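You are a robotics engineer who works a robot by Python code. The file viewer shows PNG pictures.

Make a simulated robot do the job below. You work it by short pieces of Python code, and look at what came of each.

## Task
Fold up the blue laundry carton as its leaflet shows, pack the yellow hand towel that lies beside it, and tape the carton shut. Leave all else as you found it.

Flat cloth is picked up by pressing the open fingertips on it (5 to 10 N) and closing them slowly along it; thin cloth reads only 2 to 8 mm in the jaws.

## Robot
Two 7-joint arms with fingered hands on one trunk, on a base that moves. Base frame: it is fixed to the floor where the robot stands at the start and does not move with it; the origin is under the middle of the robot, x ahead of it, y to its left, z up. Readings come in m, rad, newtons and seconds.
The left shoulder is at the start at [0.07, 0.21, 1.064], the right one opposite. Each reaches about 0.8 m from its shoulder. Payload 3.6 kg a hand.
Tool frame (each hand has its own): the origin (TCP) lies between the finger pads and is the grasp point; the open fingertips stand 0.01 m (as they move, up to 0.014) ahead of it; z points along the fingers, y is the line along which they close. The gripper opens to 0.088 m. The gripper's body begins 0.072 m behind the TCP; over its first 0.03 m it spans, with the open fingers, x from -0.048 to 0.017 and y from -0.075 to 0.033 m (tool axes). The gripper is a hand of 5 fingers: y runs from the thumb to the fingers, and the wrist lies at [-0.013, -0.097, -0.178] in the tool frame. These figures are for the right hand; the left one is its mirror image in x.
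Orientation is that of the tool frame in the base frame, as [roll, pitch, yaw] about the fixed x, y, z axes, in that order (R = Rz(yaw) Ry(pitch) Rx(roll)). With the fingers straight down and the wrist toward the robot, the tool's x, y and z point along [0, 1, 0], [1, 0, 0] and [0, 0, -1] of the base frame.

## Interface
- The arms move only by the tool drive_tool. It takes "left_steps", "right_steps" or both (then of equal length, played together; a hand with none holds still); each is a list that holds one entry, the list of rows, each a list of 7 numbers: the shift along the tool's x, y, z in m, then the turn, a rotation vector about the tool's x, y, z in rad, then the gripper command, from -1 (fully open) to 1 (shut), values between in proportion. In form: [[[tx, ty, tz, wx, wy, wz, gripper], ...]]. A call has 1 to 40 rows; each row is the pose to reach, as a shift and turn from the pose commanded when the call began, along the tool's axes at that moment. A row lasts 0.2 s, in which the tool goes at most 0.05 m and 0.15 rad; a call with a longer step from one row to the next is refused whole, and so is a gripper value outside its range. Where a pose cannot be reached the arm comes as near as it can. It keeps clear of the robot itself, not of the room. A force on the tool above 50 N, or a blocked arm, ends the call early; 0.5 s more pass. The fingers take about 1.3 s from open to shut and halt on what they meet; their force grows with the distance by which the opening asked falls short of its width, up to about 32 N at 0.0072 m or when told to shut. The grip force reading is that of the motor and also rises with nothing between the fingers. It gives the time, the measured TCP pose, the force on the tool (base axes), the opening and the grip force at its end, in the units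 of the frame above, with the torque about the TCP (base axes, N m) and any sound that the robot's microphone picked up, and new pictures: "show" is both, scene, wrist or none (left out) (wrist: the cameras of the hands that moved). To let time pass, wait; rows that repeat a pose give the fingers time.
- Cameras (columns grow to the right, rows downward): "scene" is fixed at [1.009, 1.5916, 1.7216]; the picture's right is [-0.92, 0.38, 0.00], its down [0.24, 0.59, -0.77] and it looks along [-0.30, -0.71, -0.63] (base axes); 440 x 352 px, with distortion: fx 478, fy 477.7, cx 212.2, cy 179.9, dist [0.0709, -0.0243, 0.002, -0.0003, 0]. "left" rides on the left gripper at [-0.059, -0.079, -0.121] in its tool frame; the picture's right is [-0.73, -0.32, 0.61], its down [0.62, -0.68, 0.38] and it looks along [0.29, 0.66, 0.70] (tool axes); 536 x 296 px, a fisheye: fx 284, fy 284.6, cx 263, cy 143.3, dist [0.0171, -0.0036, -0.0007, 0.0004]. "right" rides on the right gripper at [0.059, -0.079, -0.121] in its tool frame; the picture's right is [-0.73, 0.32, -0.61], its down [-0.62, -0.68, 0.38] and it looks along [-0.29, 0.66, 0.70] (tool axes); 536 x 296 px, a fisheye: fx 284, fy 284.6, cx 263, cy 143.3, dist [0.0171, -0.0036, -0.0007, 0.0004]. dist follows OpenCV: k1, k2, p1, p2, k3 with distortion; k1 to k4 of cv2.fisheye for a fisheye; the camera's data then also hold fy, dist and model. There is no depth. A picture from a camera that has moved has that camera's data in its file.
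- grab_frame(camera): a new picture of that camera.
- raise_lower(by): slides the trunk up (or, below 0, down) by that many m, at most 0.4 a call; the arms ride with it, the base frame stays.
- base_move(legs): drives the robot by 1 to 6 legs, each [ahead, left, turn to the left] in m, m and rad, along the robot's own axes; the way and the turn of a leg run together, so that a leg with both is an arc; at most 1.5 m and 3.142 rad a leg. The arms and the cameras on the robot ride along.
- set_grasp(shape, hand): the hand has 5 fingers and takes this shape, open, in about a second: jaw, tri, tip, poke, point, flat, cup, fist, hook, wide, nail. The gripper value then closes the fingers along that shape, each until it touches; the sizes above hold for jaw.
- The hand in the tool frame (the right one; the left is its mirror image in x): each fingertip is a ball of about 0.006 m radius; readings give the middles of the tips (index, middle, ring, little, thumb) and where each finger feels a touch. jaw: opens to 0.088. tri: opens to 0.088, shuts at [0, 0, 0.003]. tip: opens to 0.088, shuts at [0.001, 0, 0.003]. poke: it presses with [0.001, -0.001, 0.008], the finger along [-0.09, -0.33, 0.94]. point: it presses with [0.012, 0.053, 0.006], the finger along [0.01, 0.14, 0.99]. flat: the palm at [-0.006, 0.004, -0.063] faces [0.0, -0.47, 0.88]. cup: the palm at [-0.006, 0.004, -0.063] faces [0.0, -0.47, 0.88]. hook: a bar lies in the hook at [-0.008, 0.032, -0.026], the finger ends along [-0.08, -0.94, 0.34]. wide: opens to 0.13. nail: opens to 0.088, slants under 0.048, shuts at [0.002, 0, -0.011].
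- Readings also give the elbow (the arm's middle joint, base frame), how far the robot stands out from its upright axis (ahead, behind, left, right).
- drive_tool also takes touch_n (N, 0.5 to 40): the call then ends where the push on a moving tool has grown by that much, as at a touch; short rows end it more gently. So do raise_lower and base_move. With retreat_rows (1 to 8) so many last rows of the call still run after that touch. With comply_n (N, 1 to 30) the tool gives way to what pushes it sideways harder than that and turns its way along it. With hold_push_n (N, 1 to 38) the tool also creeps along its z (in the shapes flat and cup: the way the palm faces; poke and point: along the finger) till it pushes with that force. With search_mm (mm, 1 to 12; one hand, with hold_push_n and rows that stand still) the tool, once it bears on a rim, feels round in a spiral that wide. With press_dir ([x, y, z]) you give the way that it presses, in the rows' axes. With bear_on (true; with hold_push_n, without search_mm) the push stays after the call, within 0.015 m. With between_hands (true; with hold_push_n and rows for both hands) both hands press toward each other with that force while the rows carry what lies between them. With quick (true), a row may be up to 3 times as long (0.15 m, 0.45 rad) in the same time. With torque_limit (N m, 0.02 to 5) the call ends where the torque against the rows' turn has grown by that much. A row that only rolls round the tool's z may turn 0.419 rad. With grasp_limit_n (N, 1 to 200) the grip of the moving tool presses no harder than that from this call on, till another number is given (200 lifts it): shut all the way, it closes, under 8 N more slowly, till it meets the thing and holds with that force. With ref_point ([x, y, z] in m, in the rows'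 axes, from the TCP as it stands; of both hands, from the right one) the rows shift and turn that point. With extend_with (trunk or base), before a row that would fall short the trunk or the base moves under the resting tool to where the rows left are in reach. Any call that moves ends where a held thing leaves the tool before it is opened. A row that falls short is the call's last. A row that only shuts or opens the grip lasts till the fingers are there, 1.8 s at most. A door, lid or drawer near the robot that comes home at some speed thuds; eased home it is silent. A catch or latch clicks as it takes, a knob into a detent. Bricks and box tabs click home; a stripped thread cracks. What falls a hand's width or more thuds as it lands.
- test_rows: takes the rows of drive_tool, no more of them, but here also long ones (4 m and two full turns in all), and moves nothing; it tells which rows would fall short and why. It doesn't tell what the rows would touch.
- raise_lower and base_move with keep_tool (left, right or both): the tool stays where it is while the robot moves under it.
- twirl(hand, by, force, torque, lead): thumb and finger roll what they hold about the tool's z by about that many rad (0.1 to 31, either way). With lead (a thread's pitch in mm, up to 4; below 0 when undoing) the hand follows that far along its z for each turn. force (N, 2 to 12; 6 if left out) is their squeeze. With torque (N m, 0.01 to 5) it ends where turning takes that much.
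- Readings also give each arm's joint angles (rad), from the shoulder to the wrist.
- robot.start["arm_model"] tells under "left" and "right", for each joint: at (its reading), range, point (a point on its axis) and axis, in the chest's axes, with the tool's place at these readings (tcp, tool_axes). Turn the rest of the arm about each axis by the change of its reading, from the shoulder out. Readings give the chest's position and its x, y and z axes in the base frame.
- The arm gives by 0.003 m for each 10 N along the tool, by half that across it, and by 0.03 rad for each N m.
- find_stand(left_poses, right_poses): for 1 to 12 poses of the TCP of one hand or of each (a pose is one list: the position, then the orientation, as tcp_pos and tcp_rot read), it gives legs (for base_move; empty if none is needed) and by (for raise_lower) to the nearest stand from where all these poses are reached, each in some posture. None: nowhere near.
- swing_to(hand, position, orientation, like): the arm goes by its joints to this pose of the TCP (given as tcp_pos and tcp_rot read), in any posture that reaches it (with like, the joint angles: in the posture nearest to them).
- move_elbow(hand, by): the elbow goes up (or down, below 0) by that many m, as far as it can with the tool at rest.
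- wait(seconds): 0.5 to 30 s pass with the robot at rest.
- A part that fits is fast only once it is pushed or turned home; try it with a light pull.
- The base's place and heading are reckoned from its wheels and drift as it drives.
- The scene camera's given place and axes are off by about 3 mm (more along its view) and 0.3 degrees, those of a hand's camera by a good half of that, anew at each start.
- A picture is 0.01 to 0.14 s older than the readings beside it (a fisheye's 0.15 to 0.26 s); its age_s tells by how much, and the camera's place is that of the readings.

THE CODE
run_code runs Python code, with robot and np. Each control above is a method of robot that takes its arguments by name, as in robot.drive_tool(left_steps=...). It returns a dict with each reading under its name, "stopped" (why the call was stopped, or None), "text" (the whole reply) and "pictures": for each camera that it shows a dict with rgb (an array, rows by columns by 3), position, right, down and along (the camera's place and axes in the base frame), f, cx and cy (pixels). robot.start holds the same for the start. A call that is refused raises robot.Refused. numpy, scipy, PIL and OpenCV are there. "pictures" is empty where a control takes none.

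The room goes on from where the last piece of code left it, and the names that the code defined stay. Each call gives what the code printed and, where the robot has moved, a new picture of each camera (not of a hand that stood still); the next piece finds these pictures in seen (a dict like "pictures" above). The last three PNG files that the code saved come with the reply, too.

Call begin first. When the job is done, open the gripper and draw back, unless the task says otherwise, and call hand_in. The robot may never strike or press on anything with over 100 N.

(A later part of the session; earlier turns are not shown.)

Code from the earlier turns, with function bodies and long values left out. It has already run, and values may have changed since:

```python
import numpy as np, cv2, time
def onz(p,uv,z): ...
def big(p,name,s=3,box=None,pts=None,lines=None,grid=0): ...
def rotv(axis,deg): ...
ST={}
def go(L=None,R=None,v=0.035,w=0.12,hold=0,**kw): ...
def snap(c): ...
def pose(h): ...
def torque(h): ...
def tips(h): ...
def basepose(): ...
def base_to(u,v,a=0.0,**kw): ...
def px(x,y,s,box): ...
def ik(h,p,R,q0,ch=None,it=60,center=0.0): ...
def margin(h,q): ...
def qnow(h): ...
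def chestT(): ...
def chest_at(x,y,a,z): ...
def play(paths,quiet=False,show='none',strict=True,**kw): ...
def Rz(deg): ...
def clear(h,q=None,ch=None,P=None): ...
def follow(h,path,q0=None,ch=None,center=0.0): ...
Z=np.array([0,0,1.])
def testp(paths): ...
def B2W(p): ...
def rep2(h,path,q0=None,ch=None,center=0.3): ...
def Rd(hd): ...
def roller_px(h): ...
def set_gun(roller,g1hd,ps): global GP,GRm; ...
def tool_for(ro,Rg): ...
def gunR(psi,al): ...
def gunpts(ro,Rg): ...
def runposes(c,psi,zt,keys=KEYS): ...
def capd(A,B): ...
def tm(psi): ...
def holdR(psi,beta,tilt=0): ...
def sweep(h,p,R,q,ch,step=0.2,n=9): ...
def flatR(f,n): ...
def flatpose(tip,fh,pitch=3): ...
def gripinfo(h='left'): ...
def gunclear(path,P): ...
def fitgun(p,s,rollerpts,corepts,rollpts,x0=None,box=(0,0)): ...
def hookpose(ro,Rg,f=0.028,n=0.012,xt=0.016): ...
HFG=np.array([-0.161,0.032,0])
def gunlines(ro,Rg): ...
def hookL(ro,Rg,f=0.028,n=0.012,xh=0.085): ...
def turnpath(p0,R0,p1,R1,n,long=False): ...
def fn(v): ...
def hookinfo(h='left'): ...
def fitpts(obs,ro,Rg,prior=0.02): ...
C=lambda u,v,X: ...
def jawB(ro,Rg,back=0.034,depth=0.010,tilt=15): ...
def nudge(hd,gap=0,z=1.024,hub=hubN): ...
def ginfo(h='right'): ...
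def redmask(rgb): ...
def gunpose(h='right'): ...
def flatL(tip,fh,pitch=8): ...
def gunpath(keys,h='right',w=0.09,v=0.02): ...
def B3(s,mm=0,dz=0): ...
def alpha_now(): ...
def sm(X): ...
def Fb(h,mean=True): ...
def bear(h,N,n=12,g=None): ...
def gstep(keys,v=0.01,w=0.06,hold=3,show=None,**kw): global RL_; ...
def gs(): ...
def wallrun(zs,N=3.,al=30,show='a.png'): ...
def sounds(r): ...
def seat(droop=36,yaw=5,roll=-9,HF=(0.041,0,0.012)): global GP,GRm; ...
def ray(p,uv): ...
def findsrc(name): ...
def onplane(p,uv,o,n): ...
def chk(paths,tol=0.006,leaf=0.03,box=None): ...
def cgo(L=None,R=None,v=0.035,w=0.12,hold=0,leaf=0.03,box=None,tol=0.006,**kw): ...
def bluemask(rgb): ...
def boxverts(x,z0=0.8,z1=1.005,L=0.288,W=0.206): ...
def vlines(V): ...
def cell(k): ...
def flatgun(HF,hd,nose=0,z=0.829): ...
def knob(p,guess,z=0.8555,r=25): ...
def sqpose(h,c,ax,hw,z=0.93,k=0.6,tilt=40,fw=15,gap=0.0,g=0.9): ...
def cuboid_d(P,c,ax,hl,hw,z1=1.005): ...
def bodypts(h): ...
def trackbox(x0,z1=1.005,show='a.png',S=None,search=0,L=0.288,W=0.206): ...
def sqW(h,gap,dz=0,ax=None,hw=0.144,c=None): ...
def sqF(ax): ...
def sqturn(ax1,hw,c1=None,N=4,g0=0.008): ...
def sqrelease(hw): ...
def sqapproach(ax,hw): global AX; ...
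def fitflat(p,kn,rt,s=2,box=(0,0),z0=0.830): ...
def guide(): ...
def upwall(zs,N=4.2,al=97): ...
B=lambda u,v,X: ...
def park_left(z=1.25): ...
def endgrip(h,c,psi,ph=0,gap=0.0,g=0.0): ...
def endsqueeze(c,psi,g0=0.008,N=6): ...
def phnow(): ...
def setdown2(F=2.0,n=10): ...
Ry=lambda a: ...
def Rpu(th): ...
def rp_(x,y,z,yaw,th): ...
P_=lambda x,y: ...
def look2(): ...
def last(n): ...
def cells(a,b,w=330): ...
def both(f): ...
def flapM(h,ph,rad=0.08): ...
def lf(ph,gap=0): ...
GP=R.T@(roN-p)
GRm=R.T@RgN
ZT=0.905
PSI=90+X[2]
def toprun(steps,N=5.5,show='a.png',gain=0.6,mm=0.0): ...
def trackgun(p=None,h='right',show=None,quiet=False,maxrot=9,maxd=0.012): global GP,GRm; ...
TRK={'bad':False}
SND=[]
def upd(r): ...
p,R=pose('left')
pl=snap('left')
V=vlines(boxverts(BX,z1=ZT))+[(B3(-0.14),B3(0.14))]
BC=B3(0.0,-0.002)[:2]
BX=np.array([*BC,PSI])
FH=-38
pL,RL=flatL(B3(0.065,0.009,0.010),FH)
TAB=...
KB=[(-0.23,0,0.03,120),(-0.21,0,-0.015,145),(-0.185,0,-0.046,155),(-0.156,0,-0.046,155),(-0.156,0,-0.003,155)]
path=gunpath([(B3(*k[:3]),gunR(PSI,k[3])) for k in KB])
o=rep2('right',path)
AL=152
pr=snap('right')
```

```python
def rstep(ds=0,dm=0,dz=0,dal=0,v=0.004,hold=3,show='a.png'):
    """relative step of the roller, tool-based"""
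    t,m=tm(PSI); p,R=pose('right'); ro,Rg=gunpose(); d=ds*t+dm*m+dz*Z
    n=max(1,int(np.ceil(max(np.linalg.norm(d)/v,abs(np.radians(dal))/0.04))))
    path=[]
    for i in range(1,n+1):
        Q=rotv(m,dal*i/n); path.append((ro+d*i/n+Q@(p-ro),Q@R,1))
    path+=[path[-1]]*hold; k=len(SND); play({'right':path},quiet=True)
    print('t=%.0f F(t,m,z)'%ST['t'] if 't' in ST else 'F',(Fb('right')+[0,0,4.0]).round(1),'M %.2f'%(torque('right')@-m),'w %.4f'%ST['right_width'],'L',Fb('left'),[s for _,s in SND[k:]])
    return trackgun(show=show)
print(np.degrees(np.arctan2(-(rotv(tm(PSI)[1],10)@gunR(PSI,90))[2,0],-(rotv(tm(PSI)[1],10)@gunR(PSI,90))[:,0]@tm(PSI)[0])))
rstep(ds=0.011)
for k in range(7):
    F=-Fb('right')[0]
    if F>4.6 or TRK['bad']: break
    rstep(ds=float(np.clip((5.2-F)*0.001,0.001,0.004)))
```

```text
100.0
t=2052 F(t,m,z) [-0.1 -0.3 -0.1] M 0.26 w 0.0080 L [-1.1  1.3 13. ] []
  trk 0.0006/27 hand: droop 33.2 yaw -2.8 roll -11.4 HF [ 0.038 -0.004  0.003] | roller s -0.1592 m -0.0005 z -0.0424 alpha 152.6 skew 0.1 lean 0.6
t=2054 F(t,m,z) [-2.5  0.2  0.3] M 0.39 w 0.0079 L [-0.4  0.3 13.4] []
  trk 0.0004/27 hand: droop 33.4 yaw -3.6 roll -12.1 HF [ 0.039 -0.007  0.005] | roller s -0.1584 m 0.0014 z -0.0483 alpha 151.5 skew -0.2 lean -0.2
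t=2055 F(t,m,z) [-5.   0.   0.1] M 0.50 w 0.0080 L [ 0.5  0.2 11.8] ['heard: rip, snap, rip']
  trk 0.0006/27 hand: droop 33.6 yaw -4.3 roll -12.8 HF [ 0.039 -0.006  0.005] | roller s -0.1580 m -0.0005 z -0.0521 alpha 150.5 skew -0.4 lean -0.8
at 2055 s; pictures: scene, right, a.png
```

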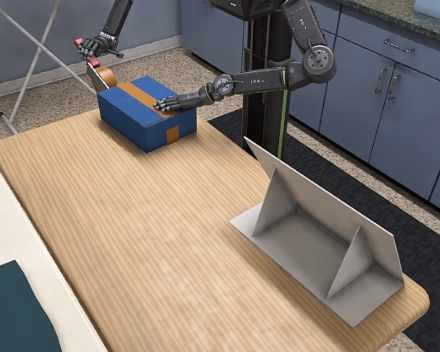

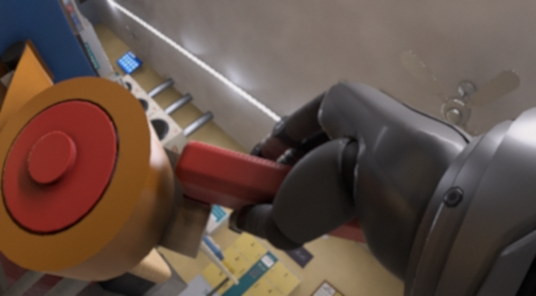

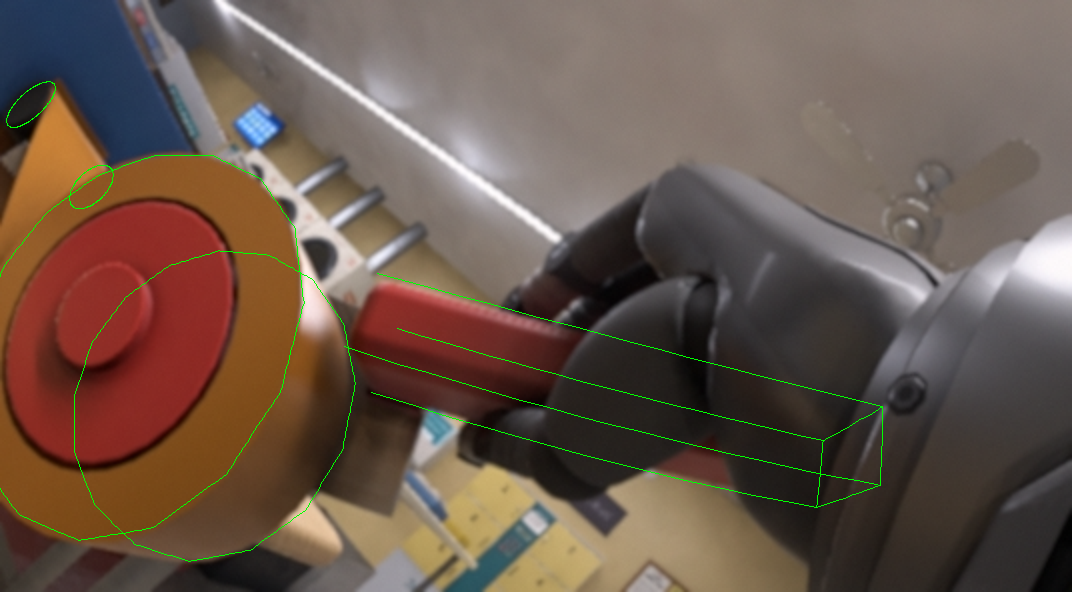

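```python
def wallup(dzs,N=5.2):
    for dz in dzs:
        F=-Fb('right')[0]
        rstep(ds=float(np.clip((N-F)*0.0008,-0.002,0.002)),dz=dz,dm=float(np.clip(-0.4*gs()[1],-0.002,0.002)),v=0.003)
        if TRK['bad'] or -Fb('right')[0]>9: print('CHECK'); break
wallup([0.008,0.008,0.008,0.008])
pr=snap('right'); big(pr,'b.png',6,box=(0,0,160,150))
```

```text
t=2057 F(t,m,z) [-3.1 -0.5 -0.4] M 0.54 w 0.0077 L [-0.   1.  13.9] []
  trk 0.0006/27 hand: droop 33.1 yaw -5.2 roll -12.9 HF [ 0.039 -0.007  0.005] | roller s -0.1589 m -0.0021 z -0.0472 alpha 149.5 skew -1.0 lean -0.6
t=2058 F(t,m,z) [-4.2 -0.3 -0.2] M 0.73 w 0.0072 L [ 0.6  0.4 14.1] ['heard: snap, rip']
  trk 0.0004/27 hand: droop 33.2 yaw -5.5 roll -13.0 HF [ 0.039 -0.009  0.007] | roller s -0.1579 m -0.0005 z -0.0410 alpha 149.1 skew -1.1 lean -0.7
t=2060 F(t,m,z) [-5.1 -0.2 -0.4] M 0.77 w 0.0072 L [ 0.6  1.2 14.1] ['heard: rip']
  trk 0.0004/27 hand: droop 33.2 yaw -5.7 roll -12.5 HF [ 0.038 -0.009  0.006] | roller s -0.1582 m -0.0002 z -0.0346 alpha 148.8 skew -0.8 lean -0.2
t=2062 F(t,m,z) [-4.9 -0.2 -0.7] M 0.73 w 0.0075 L [ 0.6  0.5 13.8] []
  trk 0.0004/27 hand: droop 33.4 yaw -5.6 roll -12.7 HF [ 0.039 -0.009  0.006] | roller s -0.1576 m -0.0001 z -0.0263 alpha 148.8 skew -0.8 lean -0.4
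at 2062 s; pictures: scene, right, a.png, b.png
```

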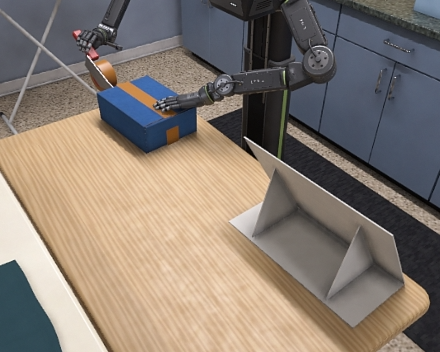

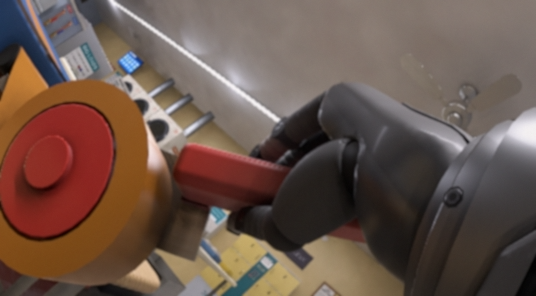

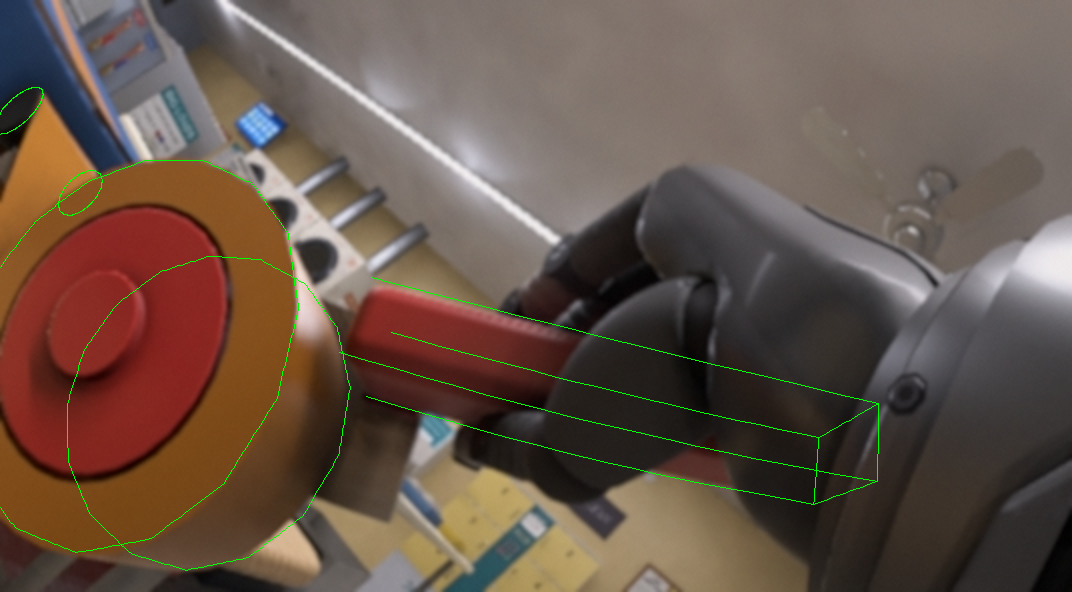

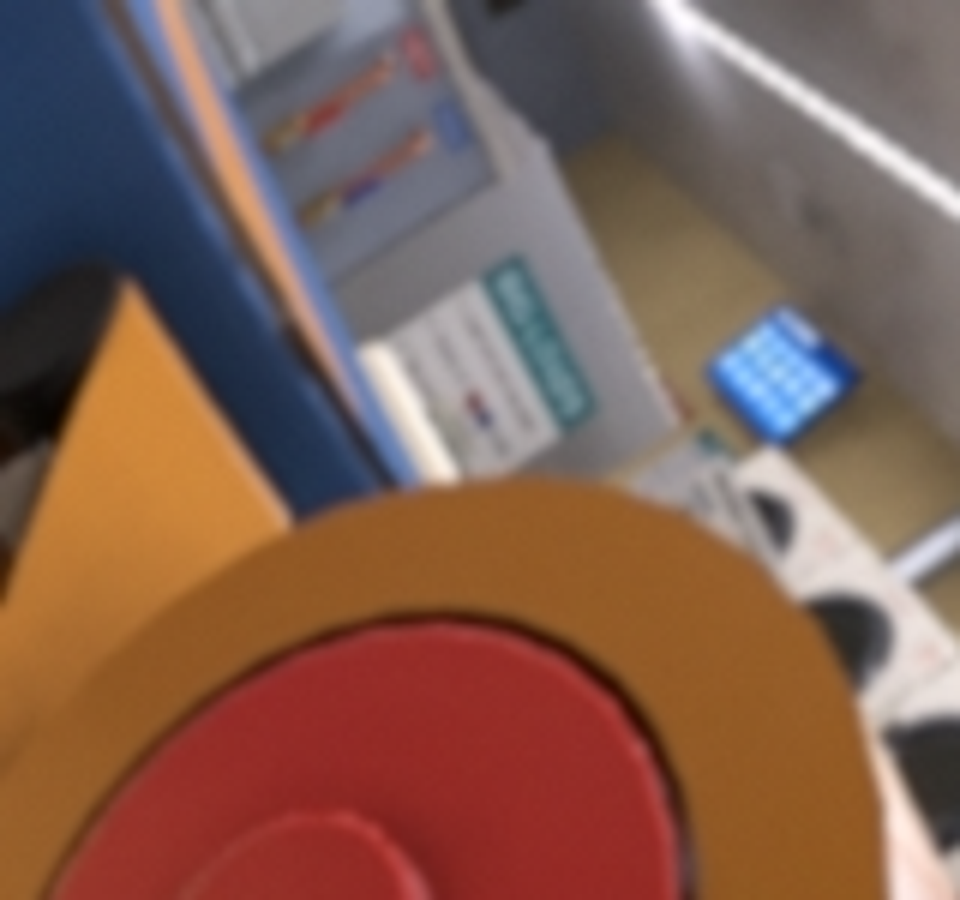

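```python
wallup([0.007,0.006,0.005],N=5.0)
pr=snap('right'); big(pr,'b.png',6,box=(0,0,160,150))
```

```text
t=2063 F(t,m,z) [-4.8 -0.2 -0.9] M 0.78 w 0.0082 L [ 0.8  0.5 13.5] []
  trk 0.0003/27 hand: droop 32.6 yaw -6.1 roll -12.2 HF [ 0.04  -0.012  0.006] | roller s -0.1578 m -0.0029 z -0.0220 alpha 148.5 skew -1.2 lean 0.3
t=2065 F(t,m,z) [-4.8 -0.5 -0.8] M 0.77 w 0.0076 L [ 0.5  0.6 13.8] ['heard: rip']
  trk 0.0004/27 hand: droop 32.8 yaw -6.1 roll -12.5 HF [ 0.039 -0.009  0.005] | roller s -0.1581 m -0.0027 z -0.0147 alpha 148.5 skew -1.5 lean -0.0
t=2066 F(t,m,z) [-4.7 -0.6 -0.6] M 0.71 w 0.0076 L [ 0.5  0.6 13.8] []
  trk 0.0004/27 hand: droop 32.8 yaw -5.8 roll -12.5 HF [ 0.039 -0.011  0.005] | roller s -0.1583 m -0.0009 z -0.0099 alpha 148.7 skew -1.4 lean -0.1
at 2066 s; pictures: scene, right, a.png, b.png
```

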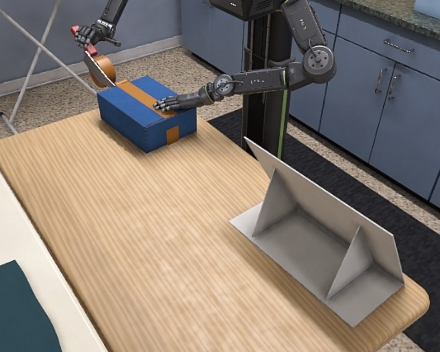

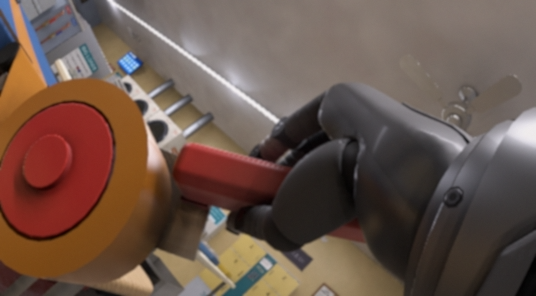

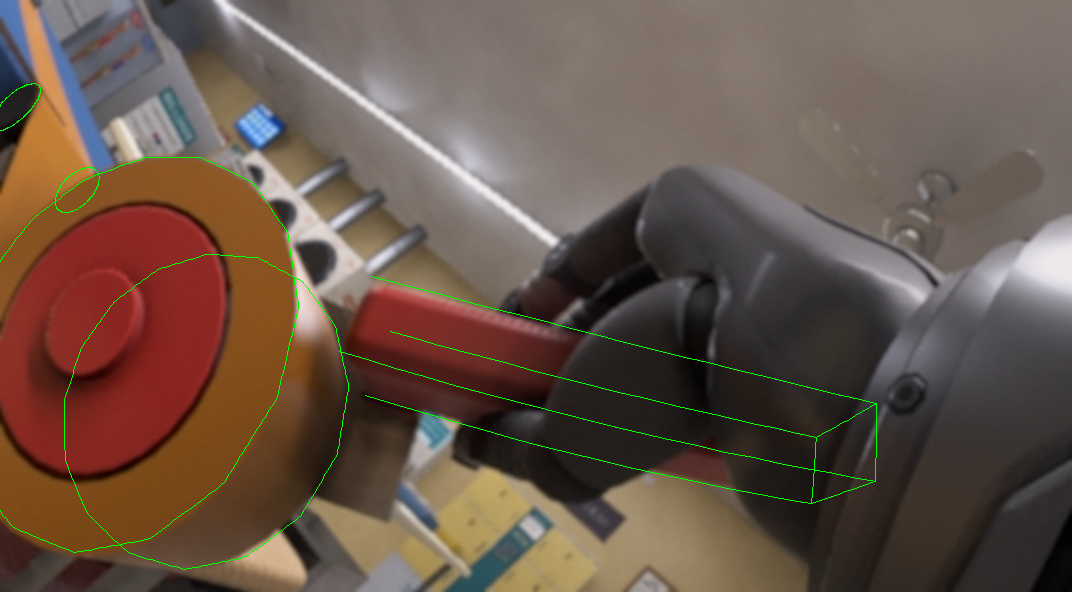

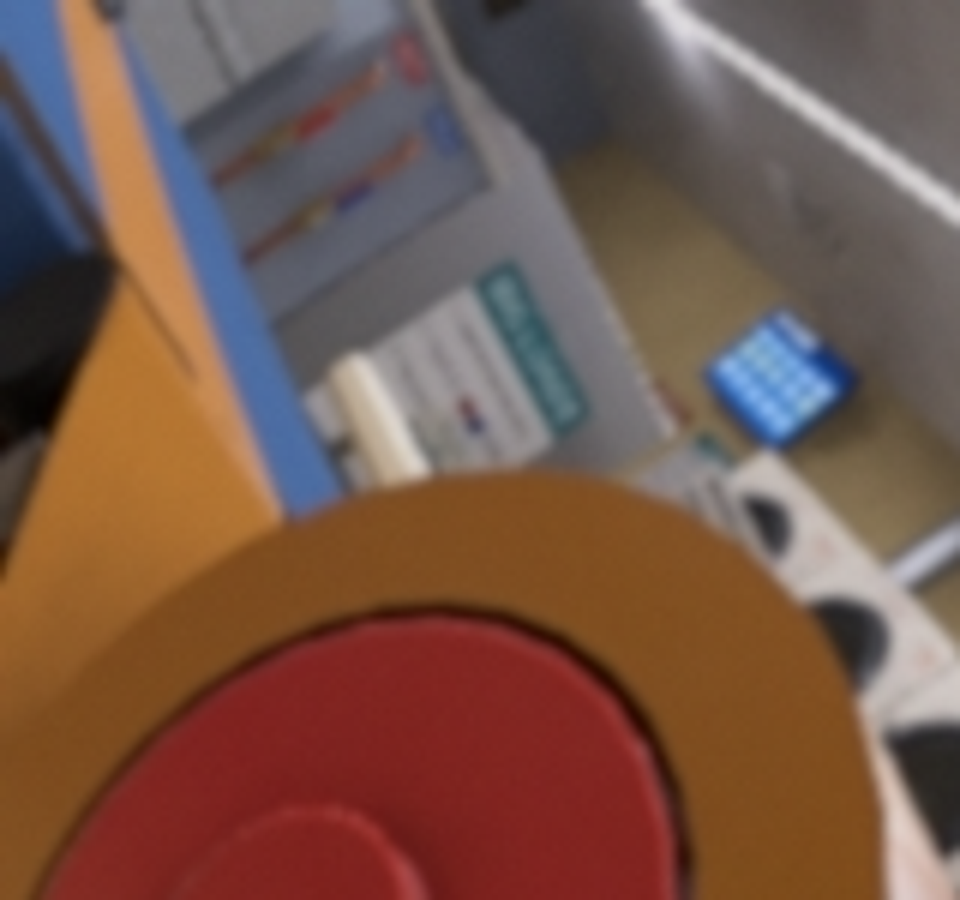

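```python
rstep(ds=-0.004)
rstep(ds=-0.001,dz=0.008)
gstep([(-0.158,0,0.008,135)],v=0.004,w=0.06)
if not TRK['bad']: gstep([(-0.148,0,0.017,110)],v=0.004,w=0.06)
if not TRK['bad']: gstep([(-0.128,0,0.019,82)],v=0.004,w=0.06,show='a.png')
print(SND[-3:])
```

```text
t=2067 F(t,m,z) [-3.7 -0.2 -0.2] M 0.57 w 0.0075 L [-0.   0.5 13.8] []
  trk 0.0004/27 hand: droop 32.6 yaw -4.7 roll -11.6 HF [ 0.04  -0.008  0.005] | roller s -0.1575 m 0.0004 z -0.0033 alpha 150.1 skew -0.8 lean 0.8
t=2068 F(t,m,z) [ 0.1  0.  -0.1] M 0.28 w 0.0099 L [-0.2  0.7 13.8] []
  trk 0.0047/23 hand: droop 26.8 yaw 0.1 roll -32.6 HF [ 0.048  0.    -0.001] | roller s -0.1480 m -0.0299 z 0.0288 alpha 156.6 skew -12.9 lean -16.6
  TRACK REJECTED 22.5 deg 0.013
t=2072 F(t,m,z) [ 0.2  0.  -0.2] M 0.19 w 0.0098 L [-1.   0.6 13. ] []
  trk 0.0005/27 hand: droop 26.6 yaw -0.1 roll -27.6 HF [ 0.048 -0.003 -0.007] | roller s -0.1466 m -0.0371 z 0.0278 alpha 140.9 skew -14.2 lean -9.5
  TRACK REJECTED 18.0 deg 0.015
[(2058.5, 'heard: snap, rip'), (2060.4, 'heard: rip'), (2064.6, 'heard: rip')]
at 2072 s; pictures: scene, right, a.png
```

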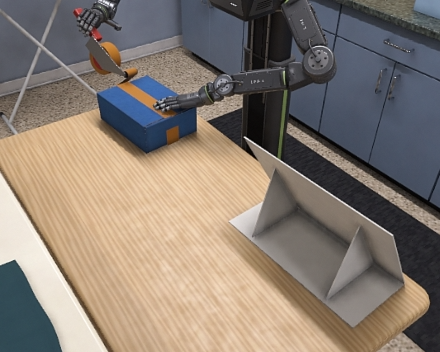

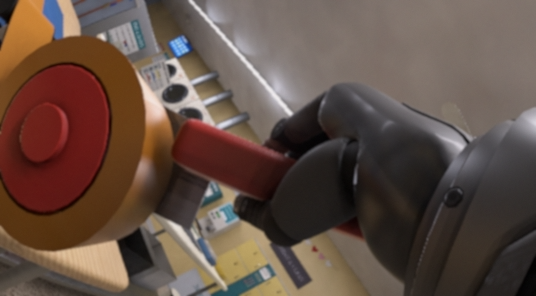

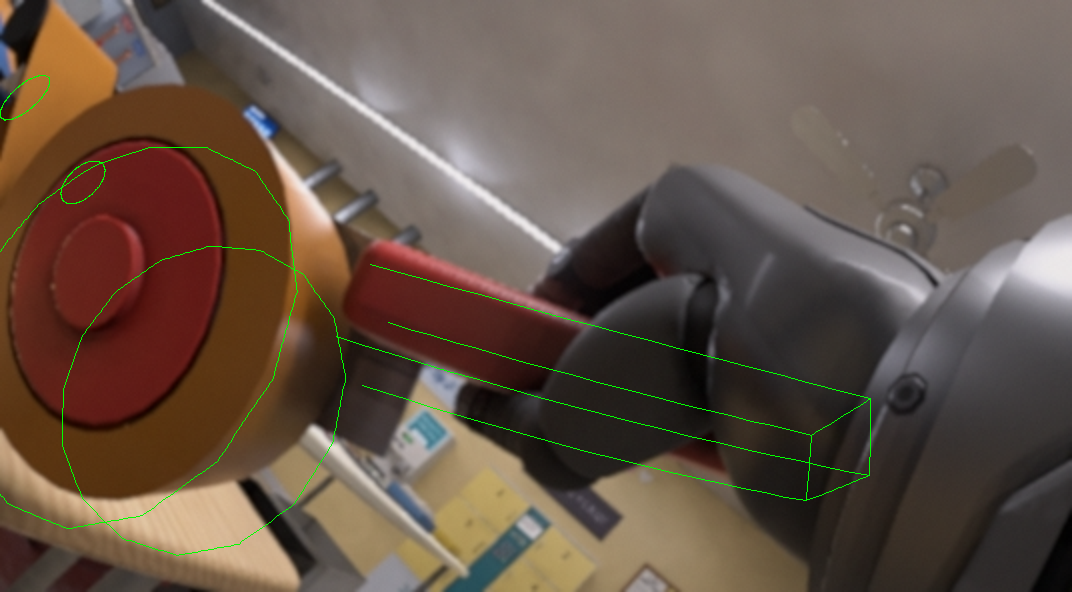

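```python
seat(26.6,0,-27.6,(0.048,-0.003,-0.007)); o,R=trackgun(show='a.png'); ginfo(); pt,Rt=pose('right')
for k in range(5):
    if ST['right_touch'][k] is not None: print(k,(R.T@(pt+Rt@np.array(ST['right_touch'][k])-o)-HFG).round(4),'tip',(R.T@(pt+Rt@np.array(ST['right_fingertips'][k])-o)-HFG).round(4))
ps=snap('scene'); big(ps,'b.png',10,box=(60,0,160,100),lines=gunlines(o,R)); print(pt,qnow('right').round(2))
```

```text
trk 0.0005/27 hand: droop 26.5 yaw -0.2 roll -27.6 HF [ 0.048 -0.003 -0.007] | roller s -0.1466 m -0.0372 z 0.0276 alpha 140.8 skew -14.3 lean -9.4
 w 0.0098 gf 32.2 F [ 0.1  0.1 -4.6] M [-0.18 -0.14  0.02] 
  touch [[0.0077, 0.0131, -0.0129], None, None, [-0.0423, 0.0136, -0.0385], [0.002, -0.0149, -0.0229]] 
  tips [[0.0057, 0.0048, 0.0011], [-0.0082, -0.0009, -0.0019], [-0.0216, 0.0001, -0.002], [-0.0349, 0.0043, -0.0112], [0.001, -0.0082, 0.0006]]
0 [-0.0386 -0.0083 -0.0186] tip [-0.0341  0.0052 -0.0267]
3 [-0.0948 -0.0088 -0.0182] tip [-0.0759  0.0091 -0.0327]
4 [-0.048   0.0136  0.0001] tip [-0.0385  0.0175 -0.0221]
[ 0.6966 -0.2911  1.031 ] [ 0.88  1.35 -1.41  1.82  0.88  0.59 -0.14]
at 2072 s; pictures: a.png, b.png
```

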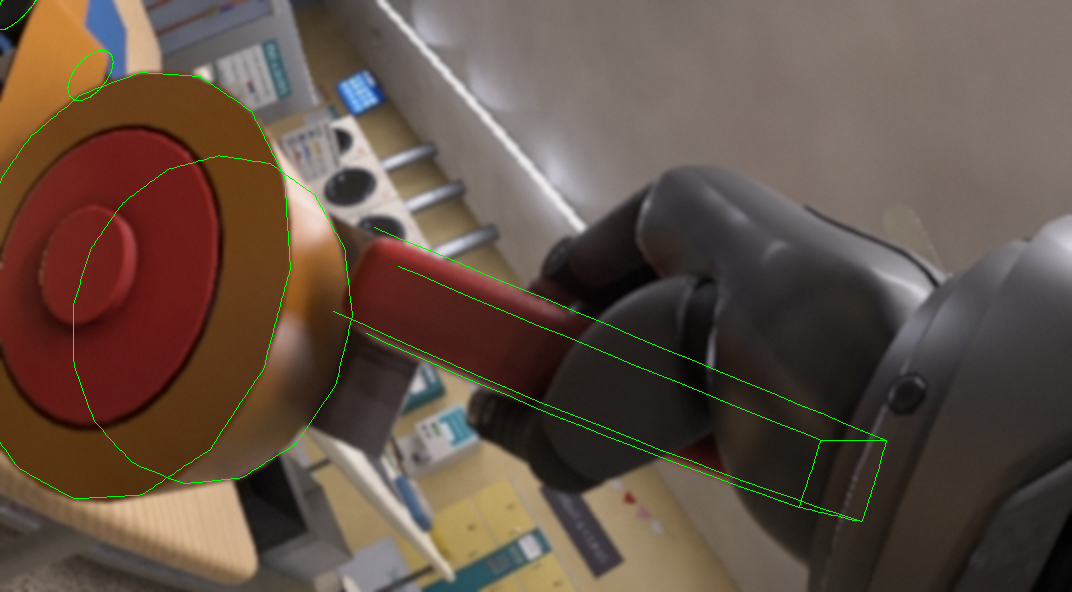

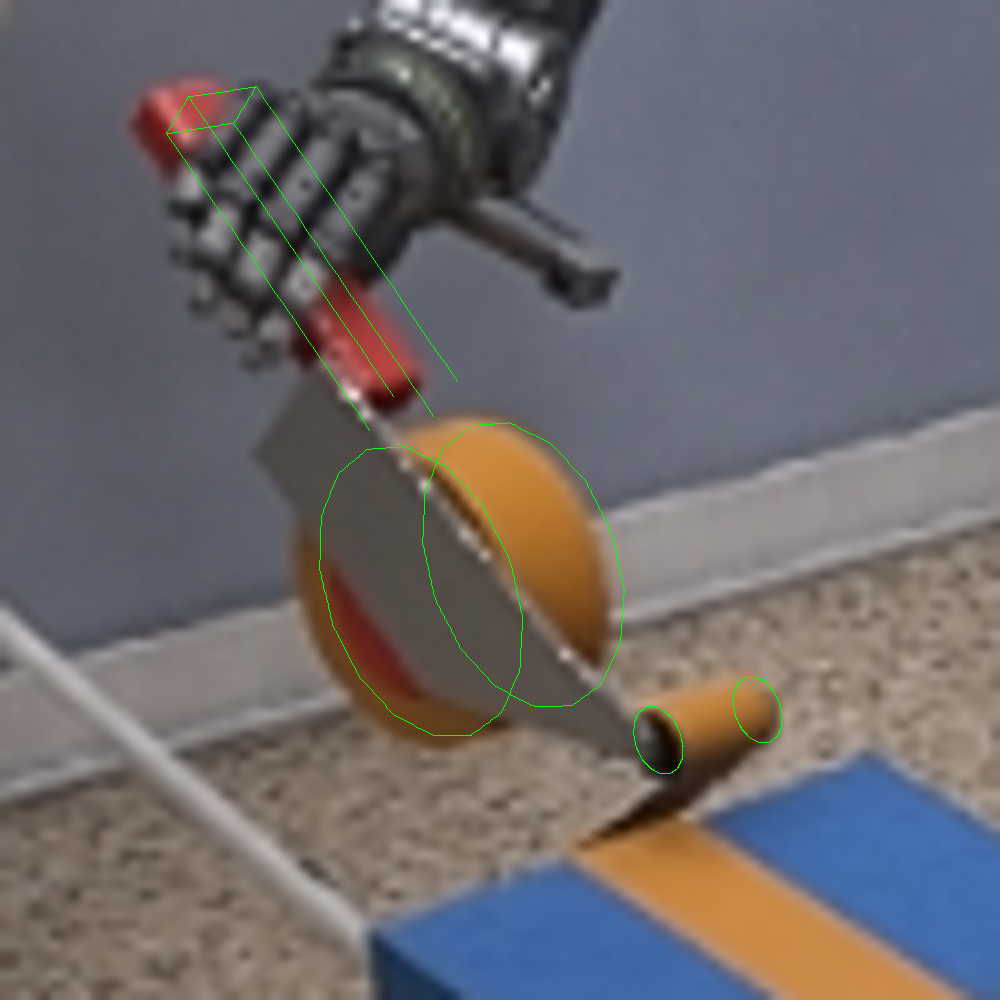

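```python
KB=[(-0.146,-0.01,0.024,125),(-0.140,0,0.022,102),(-0.128,0,0.020,80)]
path=gunpath([(B3(*k[:3]),gunR(PSI,k[3])) for k in KB]); chk({'right':path}); 
if testp({'right':path}):
  for k in KB:
    gstep([k],v=0.005,w=0.06,show='a.png'); ginfo()
    if TRK['bad'] or (GP+GRm@HFG)[0]>0.056: break
print(SND[-2:]); ps=snap('scene'); big(ps,'b.png',10,box=(70,0,170,100))
```

```text
right err 0.049 0.278 marg 0.03 leaf 0.655 box 0.156 qend [ 2.08  0.65 -2.54  2.34  2.83  1.13 -2.26]
Traceback (most recent call last):
  File "code367", line 2, in <module>
    path=gunpath([(B3(*k[:3]),gunR(PSI,k[3])) for k in KB]); chk({'right':path});
                                                             ~~~^^^^^^^^^^^^^^^^
  File "code209", line 7, in chk
    if not ok: raise Short('check failed')
               ^^^^^^^^^^^^^^^^^^^^^^^^^^^
Short: check failed
at 2072 s; pictures: none, as the robot has not moved
```

```python
KB2=KB+[(-0.128,0,0.012,80),(-0.07,0,0.012,78)]
path=gunpath([(B3(*k[:3]),gunR(PSI,k[3])) for k in KB2]); print(len(path)); testp({'right':path}); b=basepose()
for xb,yb in [(0.14,-0.025),(0.09,-0.025),(0.14,0.08),(0.09,0.08),(0.05,0.03),(0.11,0.14)]:
  for zc in (1.25,1.35):
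    ch=chest_at(xb,yb,b[2],zc); o=follow('right',path,None,ch,0.3)
    q1,e,a=ik('left',*pose('left'),qnow('left'),ch,60,0.5)
    print(xb,yb,zc,[float(round(margin('right',x[0]),2) if x[1]<0.002 else -round(x[1],2)) for x in o[::2]],o[-1][0].round(1),'L %.2f/%.3f'%(margin('left',q1),e))
```

```text
19
19 rows: every row is in reach
0.14 -0.025 1.25 [0.69, 0.52, 0.3, 0.03, -0.01, -0.02, -0.03, -0.05, -0.05, -0.05] [ 1.2  0.5 -1.7  2.1  2.8  1.4 -3. ] L 0.54/0.000
0.14 -0.025 1.35 [0.79, 0.75, 0.58, 0.47, 0.4, 0.36, 0.35, 0.23, 0.25, 0.23] [ 0.3  0.  -0.7  2.  -0.3 -1.2 -1. ] L 0.89/0.000
0.09 -0.025 1.25 [0.89, 0.71, 0.58, 0.51, 0.47, 0.45, 0.35, 0.23, 0.21, 0.17] [ 1.6  0.4 -1.8  1.9  0.4 -1.2  0.1] L 0.70/0.000
0.09 -0.025 1.35 [0.79, 0.93, 0.76, 0.66, 0.59, 0.55, 0.46, 0.31, 0.3, 0.26] [ 0.5  0.2 -0.8  1.8 -0.2 -1.2 -0.8] L 1.05/0.000
0.14 0.08 1.25 [0.7, 0.76, 0.59, 0.47, 0.37, 0.3, 0.24, 0.21, 0.22, 0.16] [ 1.4  0.8 -1.6  2.3  0.3 -1.3 -0. ] L 0.54/0.000
0.14 0.08 1.35 [0.54, 0.86, 0.77, 0.62, 0.5, 0.41, 0.34, 0.31, 0.32, 0.27] [ 0.4  0.6 -0.8  2.2 -0.1 -1.1 -0.7] L 0.89/0.000
0.09 0.08 1.25 [0.7, 0.95, 0.77, 0.66, 0.56, 0.49, 0.43, 0.41, 0.37, 0.27] [ 1.4  0.8 -1.5  2.1  0.3 -1.1 -0.2] L 0.71/0.000
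0.09 0.08 1.35 [0.52, 0.87, 0.96, 0.81, 0.69, 0.6, 0.53, 0.5, 0.47, 0.36] [ 0.7  0.7 -1.   2.   0.  -1.1 -0.5] L 0.90/0.000
0.05 0.03 1.25 [0.81, 0.99, 0.83, 0.74, 0.67, 0.62, 0.54, 0.39, 0.36, 0.29] [ 1.4  0.6 -1.5  1.9  0.3 -1.1 -0.2] L 0.84/0.000
0.05 0.03 1.35 [0.61, 0.98, 1.02, 0.89, 0.79, 0.73, 0.67, 0.49, 0.46, 0.37] [ 0.8  0.5 -1.1  1.8  0.  -1.  -0.5] L 0.98/0.000
0.11 0.14 1.25 [0.52, 0.83, 0.86, 0.72, 0.3, 0.49, 0.4, 0.34, 0.33, 0.31] [ 1.2  1.  -1.3  2.2  0.3 -1.1 -0.3] L 0.70/0.000
0.11 0.14 1.35 [0.33, 0.7, 1.03, 0.87, 0.72, 0.6, 0.5, 0.44, 0.43, 0.42] [ 0.7  0.9 -1.   2.1  0.1 -1.  -0.4] L 0.76/0.000
at 2072 s; pictures: scene
```

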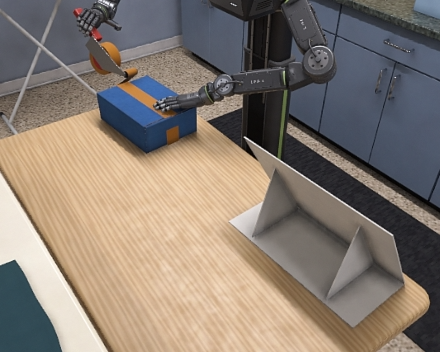

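```python
r=upd(robot.raise_lower(by=0.09,keep_tool='both')); print(r['stopped'],Fb('left',False)); trackgun()
bear('left',12,8)
path=gunpath([(B3(*k[:3]),gunR(PSI,k[3])) for k in KB]); rep2('right',path)
if testp({'right':path}):
  for k in KB:
    gstep([k],v=0.005,w=0.06,show='a.png'); print('   ',ST['right_touch'])
    if TRK['bad'] or (GP+GRm@HFG)[0]>0.056: break
print(SND[-2:]); ps=snap('scene'); big(ps,'b.png',10,box=(70,0,170,100))
```

```text
None [-1.6 -0.9 14.6]
  trk 0.0005/27 hand: droop 26.5 yaw 0.4 roll -27.7 HF [ 0.046 -0.003 -0.009] | roller s -0.1480 m -0.0375 z 0.0298 alpha 141.2 skew -13.8 lean -9.1
None [-2.3 -0.2 12.8] [-1.1  0.5 12.6] [0.108, -0.0525, -0.0445] [[0.0551, -0.0087, 0.0], [0.0627, 0.0099, 0.0], [0.0832, 0.0175, 0.0], None, None]
right err 0.028 0.146 marg 0.03 leaf 0.621 box 0.167 qend [ 1.12  0.71 -1.69  2.2   2.83  1.3  -2.97]
15 rows: every row is in reach
t=2080 F(t,m,z) [ 0.  -0.1 -0.4] M 0.19 w 0.0089 L [-1.  -0.3 11.8] []
  trk 0.0002/27 hand: droop 25.7 yaw 0.5 roll -28.4 HF [ 0.048 -0.006 -0.008] | roller s -0.1438 m -0.0135 z 0.0250 alpha 125.9 skew -1.0 lean 0.1
    [[0.0092, 0.0132, -0.0146], None, None, [-0.0428, 0.0128, -0.0389], [0.0023, -0.0136, -0.0229]]
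t=2084 F(t,m,z) [-0.3 -0.5 -0.6] M 0.05 w 0.0087 L [-1.4 -0.4 12.6] []
  trk 0.0003/27 hand: droop 24.4 yaw 2.2 roll -28.7 HF [ 0.051 -0.002 -0.009] | roller s -0.1303 m -0.0021 z 0.0214 alpha 104.4 skew -0.6 lean 0.2
    [[0.0095, 0.015, -0.0162], None, None, [-0.0425, 0.0129, -0.0387], [0.003, -0.0132, -0.0232]]
t=2084.6
  R p=[ 0.6972 -0.1841  1.1164] y=[0.4  0.9  0.14] z=[ 0.82 -0.29 -0.49] F=[-0.2  0.3 -4. ] w=0.0087 gf=31.6 q=[ 2.   0.7 -2.6  2.2  2.8  1.  -2. ]
  left_still pressing with: 12
  left_touch: [[-0.0103, 0.0789, -0.0175], [0.0083, 0.0879, -0.0123], [0.0276, 0.081, -0.0165], -, -]
  right_touch: [[0.0094, 0.0152, -0.016], -, -, [-0.0419, 0.0132, -0.0389], [0.0031, -0.0115, -0.0228]]
  right hand out of reach, approached as far as the arm can: row 2 (row 2: joint 3, 5 at its end (1 is at the shoulder); short by 0.003 m and 0.017 rad)
Traceback (most recent call last):
  File "code369", line 6, in <module>
    gstep([k],v=0.005,w=0.06,show='a.png'); print('   ',ST['right_touch'])
    ~~~~~^^^^^^^^^^^^^^^^^^^^^^^^^^^^^^^^^
  File "code170", line 4, in gstep
    r=play({'right':path},quiet=True,**kw); global RL_; RL_=r
Short: fell short or stopped
at 2085 s; pictures: scene, right, a.png
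```

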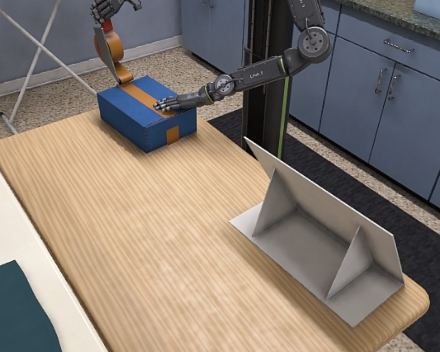

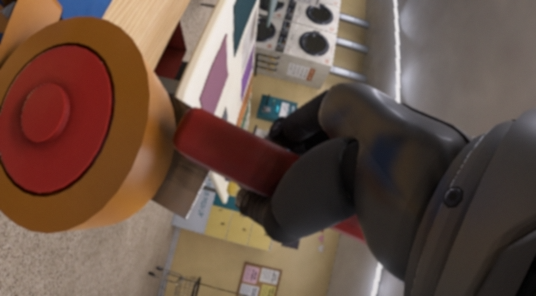

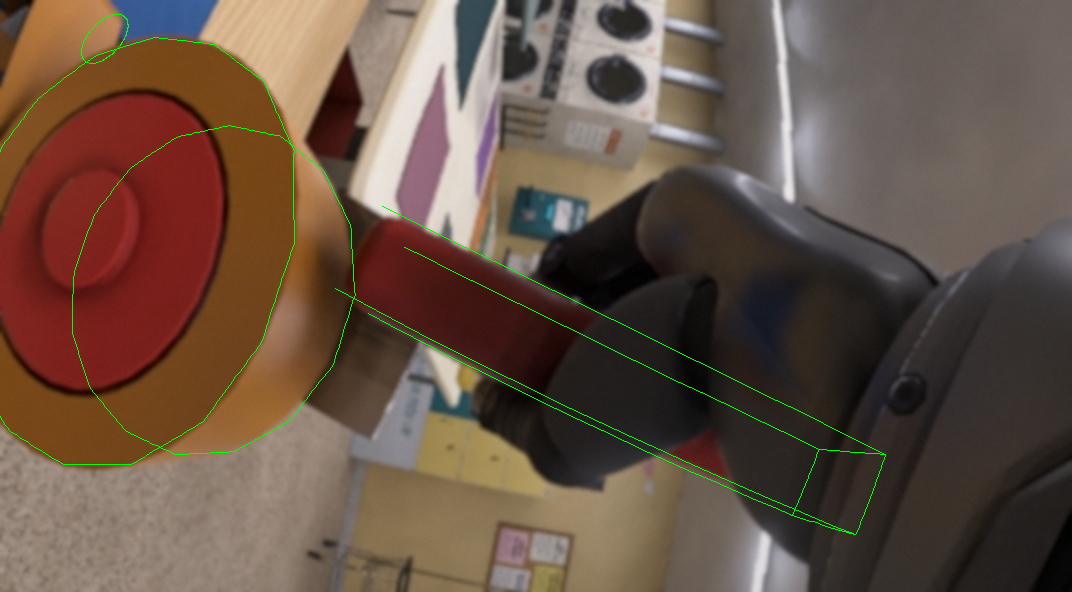

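```python
o,R=trackgun(); print(qnow('right').round(2))
for al in (100,95,90,85):
    row=[]
    for sk in (-12,-6,0,6,12):
        Rg=Rz(sk)@gunR(PSI,al); path=gunpath([(B3(-0.126,0,0.012),Rg)],w=0.04,v=0.005); oo=follow('right',path,None,None,0.3)
        row.append((round(max(x[1] for x in oo),3),round(max(x[2] for x in oo),3),oo[-1][0][[2,4,6]].round(2).tolist()))
    print(al,row)
b=basepose()
for xb,yb,zc in [(0.14,-0.025,1.25),(0.14,-0.12,1.34),(0.08,-0.025,1.34),(0.14,0.08,1.34),(0.08,0.08,1.25),(0.08,-0.12,1.25),(0.14,-0.025,1.42)]:
    ch=chest_at(xb,yb,b[2],zc); p,Rt=pose('right'); path=[(p,Rt,1)]*3+gunpath([(B3(-0.126,0,0.012),gunR(PSI,82))],w=0.04,v=0.005); oo=follow('right',path,None,ch,0.3)
    print(xb,yb,zc,round(max(x[1] for x in oo),3),round(max(x[2] for x in oo),3),oo[2][0].round(2),oo[-1][0].round(2))
```

```text
trk 0.0004/27 hand: droop 24.0 yaw 2.7 roll -28.8 HF [ 0.051 -0.    -0.011] | roller s -0.1274 m -0.0037 z 0.0227 alpha 102.1 skew -0.8 lean 0.1
[ 1.96  0.73 -2.56  2.24  2.84  1.04 -2.02]
100 [(np.float64(0.01), 0.055, [-1.16, 2.83, -2.97]), (np.float64(0.009), 0.052, [-1.97, 2.83, -2.47]), (np.float64(0.003), 0.018, [-2.54, 2.83, -2.05]), (np.float64(0.0), 0.0, [-2.27, 2.83, -2.31]), (np.float64(0.0), 0.001, [-2.26, 2.76, -2.29])]
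95 [(np.float64(0.013), 0.072, [-1.32, 2.83, -2.97]), (np.float64(0.013), 0.076, [-1.33, 2.83, -2.97]), (np.float64(0.011), 0.065, [-2.52, 2.83, -2.13]), (np.float64(0.004), 0.022, [-2.54, 2.83, -2.13]), (np.float64(0.0), 0.001, [-2.36, 2.83, -2.32])]
90 [(np.float64(0.016), 0.087, [-1.44, 2.83, -2.97]), (np.float64(0.016), 0.091, [-1.48, 2.83, -2.97]), (np.float64(0.017), 0.097, [-1.51, 2.83, -2.97]), (np.float64(0.011), 0.067, [-2.54, 2.83, -2.18]), (np.float64(0.003), 0.021, [-2.54, 2.83, -2.2])]
85 [(np.float64(0.025), 0.127, [-1.54, 2.83, -2.97]), (np.float64(0.02), 0.113, [-1.61, 2.83, -2.97]), (np.float64(0.02), 0.113, [-1.64, 2.83, -2.97]), (np.float64(0.027), 0.116, [-2.12, 2.83, -2.67]), (np.float64(0.01), 0.064, [-2.54, 2.83, -2.26])]
0.14 -0.025 1.25 0.046 0.269 [ 2.12  0.88 -2.54  2.25  2.83  0.83 -2.06] [ 2.04  0.64 -2.54  2.26  2.83  1.1  -2.27]
0.14 -0.12 1.34 0.026 0.162 [ 1.1   0.73 -1.64  2.09  2.83  1.06 -2.66] [ 1.09  0.4  -1.67  1.94  2.83  1.37 -2.97]
0.08 -0.025 1.34 0.044 0.177 [ 1.92  0.64 -2.54  1.93  2.83  0.82 -1.89] [ 1.1   0.65 -1.6   1.89  2.83  1.06 -2.97]
0.14 0.08 1.34 0.013 0.076 [ 1.66  1.25 -2.17  2.11  2.76  0.55 -2.35] [ 1.89  0.84 -2.54  2.19  2.83  1.02 -2.41]
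0.08 0.08 1.25 0.027 0.183 [ 2.17  1.04 -2.54  1.95  2.83  0.41 -2.1 ] [ 2.09  0.83 -2.54  2.03  2.83  0.74 -2.32]
0.08 -0.12 1.25 0.053 0.371 [ 2.09  0.48 -2.54  1.95  2.83  0.8  -1.74] [ 2.05  0.31 -2.54  1.88  2.83  0.85 -1.96]
0.14 -0.025 1.42 0.006 0.037 [ 1.25  0.91 -1.94  1.99  2.69  0.85 -2.36] [ 1.01  0.65 -1.67  1.96  2.83  1.16 -2.97]
at 2085 s; pictures: none, as the robot has not moved
```

```python
r=upd(robot.raise_lower(by=0.05,keep_tool='both')); print(r['stopped'],Fb('left',False),chestT()[0],qnow('right').round(2)); trackgun()
for al,sk in ((88,4),(91,4),(94,4),(97,4),(100,4)):
    Rg=Rz(sk)@gunR(PSI,al); path=gunpath([(B3(-0.126,0,0.020),Rg),(B3(-0.126,0,0.009),Rg)],w=0.04,v=0.005); oo=follow('right',path,None,None,0.3)
    e=max(x[1] for x in oo); print(al,round(e,3),oo[-1][0].round(2))
    if e<0.0015: break
path=gunpath([(B3(-0.127,0,0.020),Rg)],w=0.04,v=0.005)
if testp({'right':path}):
    play({'right':path+[path[-1]]*2},quiet=True); trackgun(show='a.png'); print(qnow('right').round(2),Fb('right')+[0,0,4],SND[-1])
```

```text
None [-2.3  1.3 13.1] [ 0.1888 -0.0232  1.39  ] [ 1.82  0.68 -2.57  2.15  2.74  1.09 -1.96]
  trk 0.0004/27 hand: droop 24.1 yaw 2.7 roll -28.9 HF [ 0.05  -0.001 -0.01 ] | roller s -0.1291 m -0.0028 z 0.0219 alpha 102.0 skew -0.8 lean -0.0
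88 0.009 [ 1.21  0.79 -1.84  2.12  2.83  1.08 -2.79]
91 0.006 [ 1.51  0.74 -2.18  2.13  2.83  1.08 -2.48]
94 0.002 [ 1.52  0.78 -2.18  2.12  2.83  1.03 -2.44]
97 0.0 [ 1.41  0.87 -2.05  2.12  2.79  0.95 -2.47]
4 rows: every row is in reach
  trk 0.0004/27 hand: droop 23.4 yaw 2.9 roll -28.6 HF [ 0.051 -0.    -0.01 ] | roller s -0.1238 m -0.0009 z 0.0196 alpha 97.4 skew -3.7 lean 0.7
[ 1.76  0.69 -2.45  2.14  2.8   1.05 -2.15] [ 0.  -0.1 -0.2] (2064.6, 'heard: rip')
at 2088 s; pictures: scene, right, left, a.png
```

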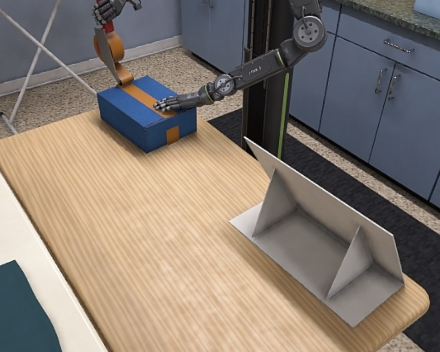

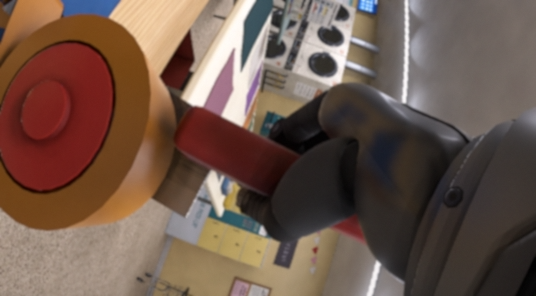

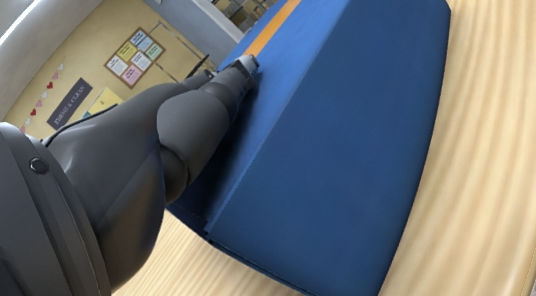

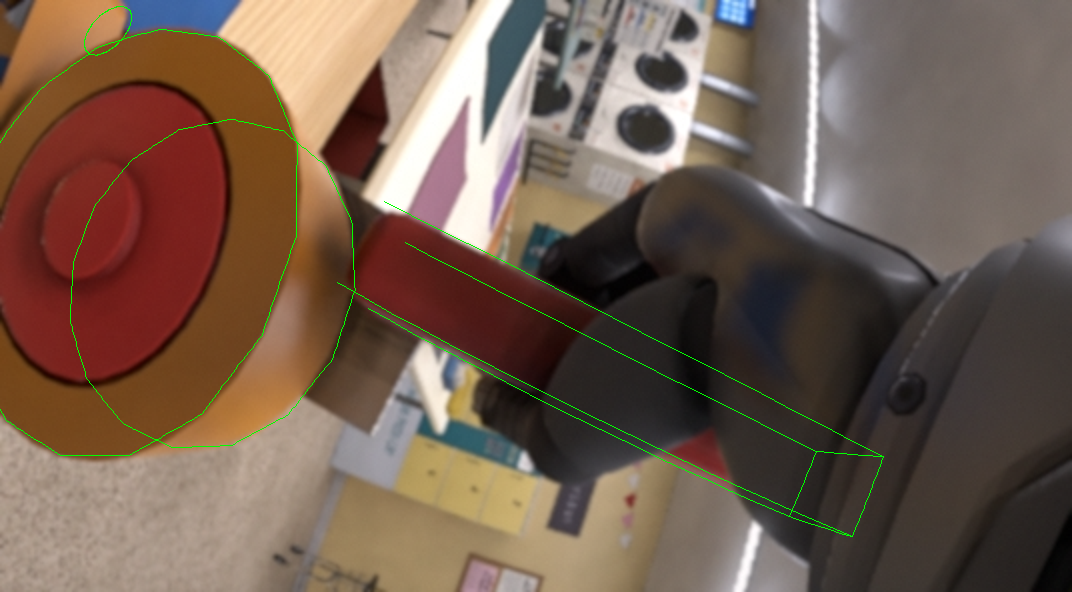

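```python
rstep(ds=-0.006,dz=-0.003)
k0=len(SND)
for k in range(8):
    F=Fb('right')[2]+4
    if F>4.8 or TRK['bad'] or len(SND)>k0 or gs()[0]>-0.112: break
    rstep(dz=-float(np.clip((5.3-F)*0.0006,0.001,0.002)),v=0.002)
ps=snap('scene'); big(ps,'b.png',10,box=(70,10,170,110))
```

```text
t=2089 F(t,m,z) [-0.2  0.3  0.1] M 0.02 w 0.0073 L [-1.7  0.6 11.3] []
  trk 0.0004/27 hand: droop 23.3 yaw 2.9 roll -28.7 HF [ 0.05  -0.001 -0.01 ] | roller s -0.1298 m -0.0018 z 0.0176 alpha 97.5 skew -3.8 lean 0.8
t=2090 F(t,m,z) [-0.1 -0.3 -0.3] M -0.00 w 0.0075 L [-2.1 -0.2 11.7] []
  trk 0.0005/27 hand: droop 23.3 yaw 2.8 roll -28.6 HF [ 0.051  0.    -0.011] | roller s -0.1294 m -0.0016 z 0.0160 alpha 97.5 skew -3.7 lean 0.8
t=2092 F(t,m,z) [-0.1  0.2  0.9] M -0.09 w 0.0075 L [-2.1 -0.5 11.5] []
  trk 0.0004/26 hand: droop 23.3 yaw 2.9 roll -28.8 HF [ 0.052 -0.    -0.011] | roller s -0.1292 m -0.0025 z 0.0151 alpha 97.7 skew -3.8 lean 0.7
t=2093 F(t,m,z) [-0.7  0.3  3.2] M -0.24 w 0.0076 L [-1.7 -0.5 12.5] ['heard: rip']
  trk 0.0003/26 hand: droop 22.9 yaw 3.2 roll -28.8 HF [ 0.051 -0.001 -0.01 ] | roller s -0.1281 m -0.0021 z 0.0143 alpha 98.2 skew -3.9 lean 0.7
at 2093 s; pictures: scene, right, left, a.png, b.png
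```

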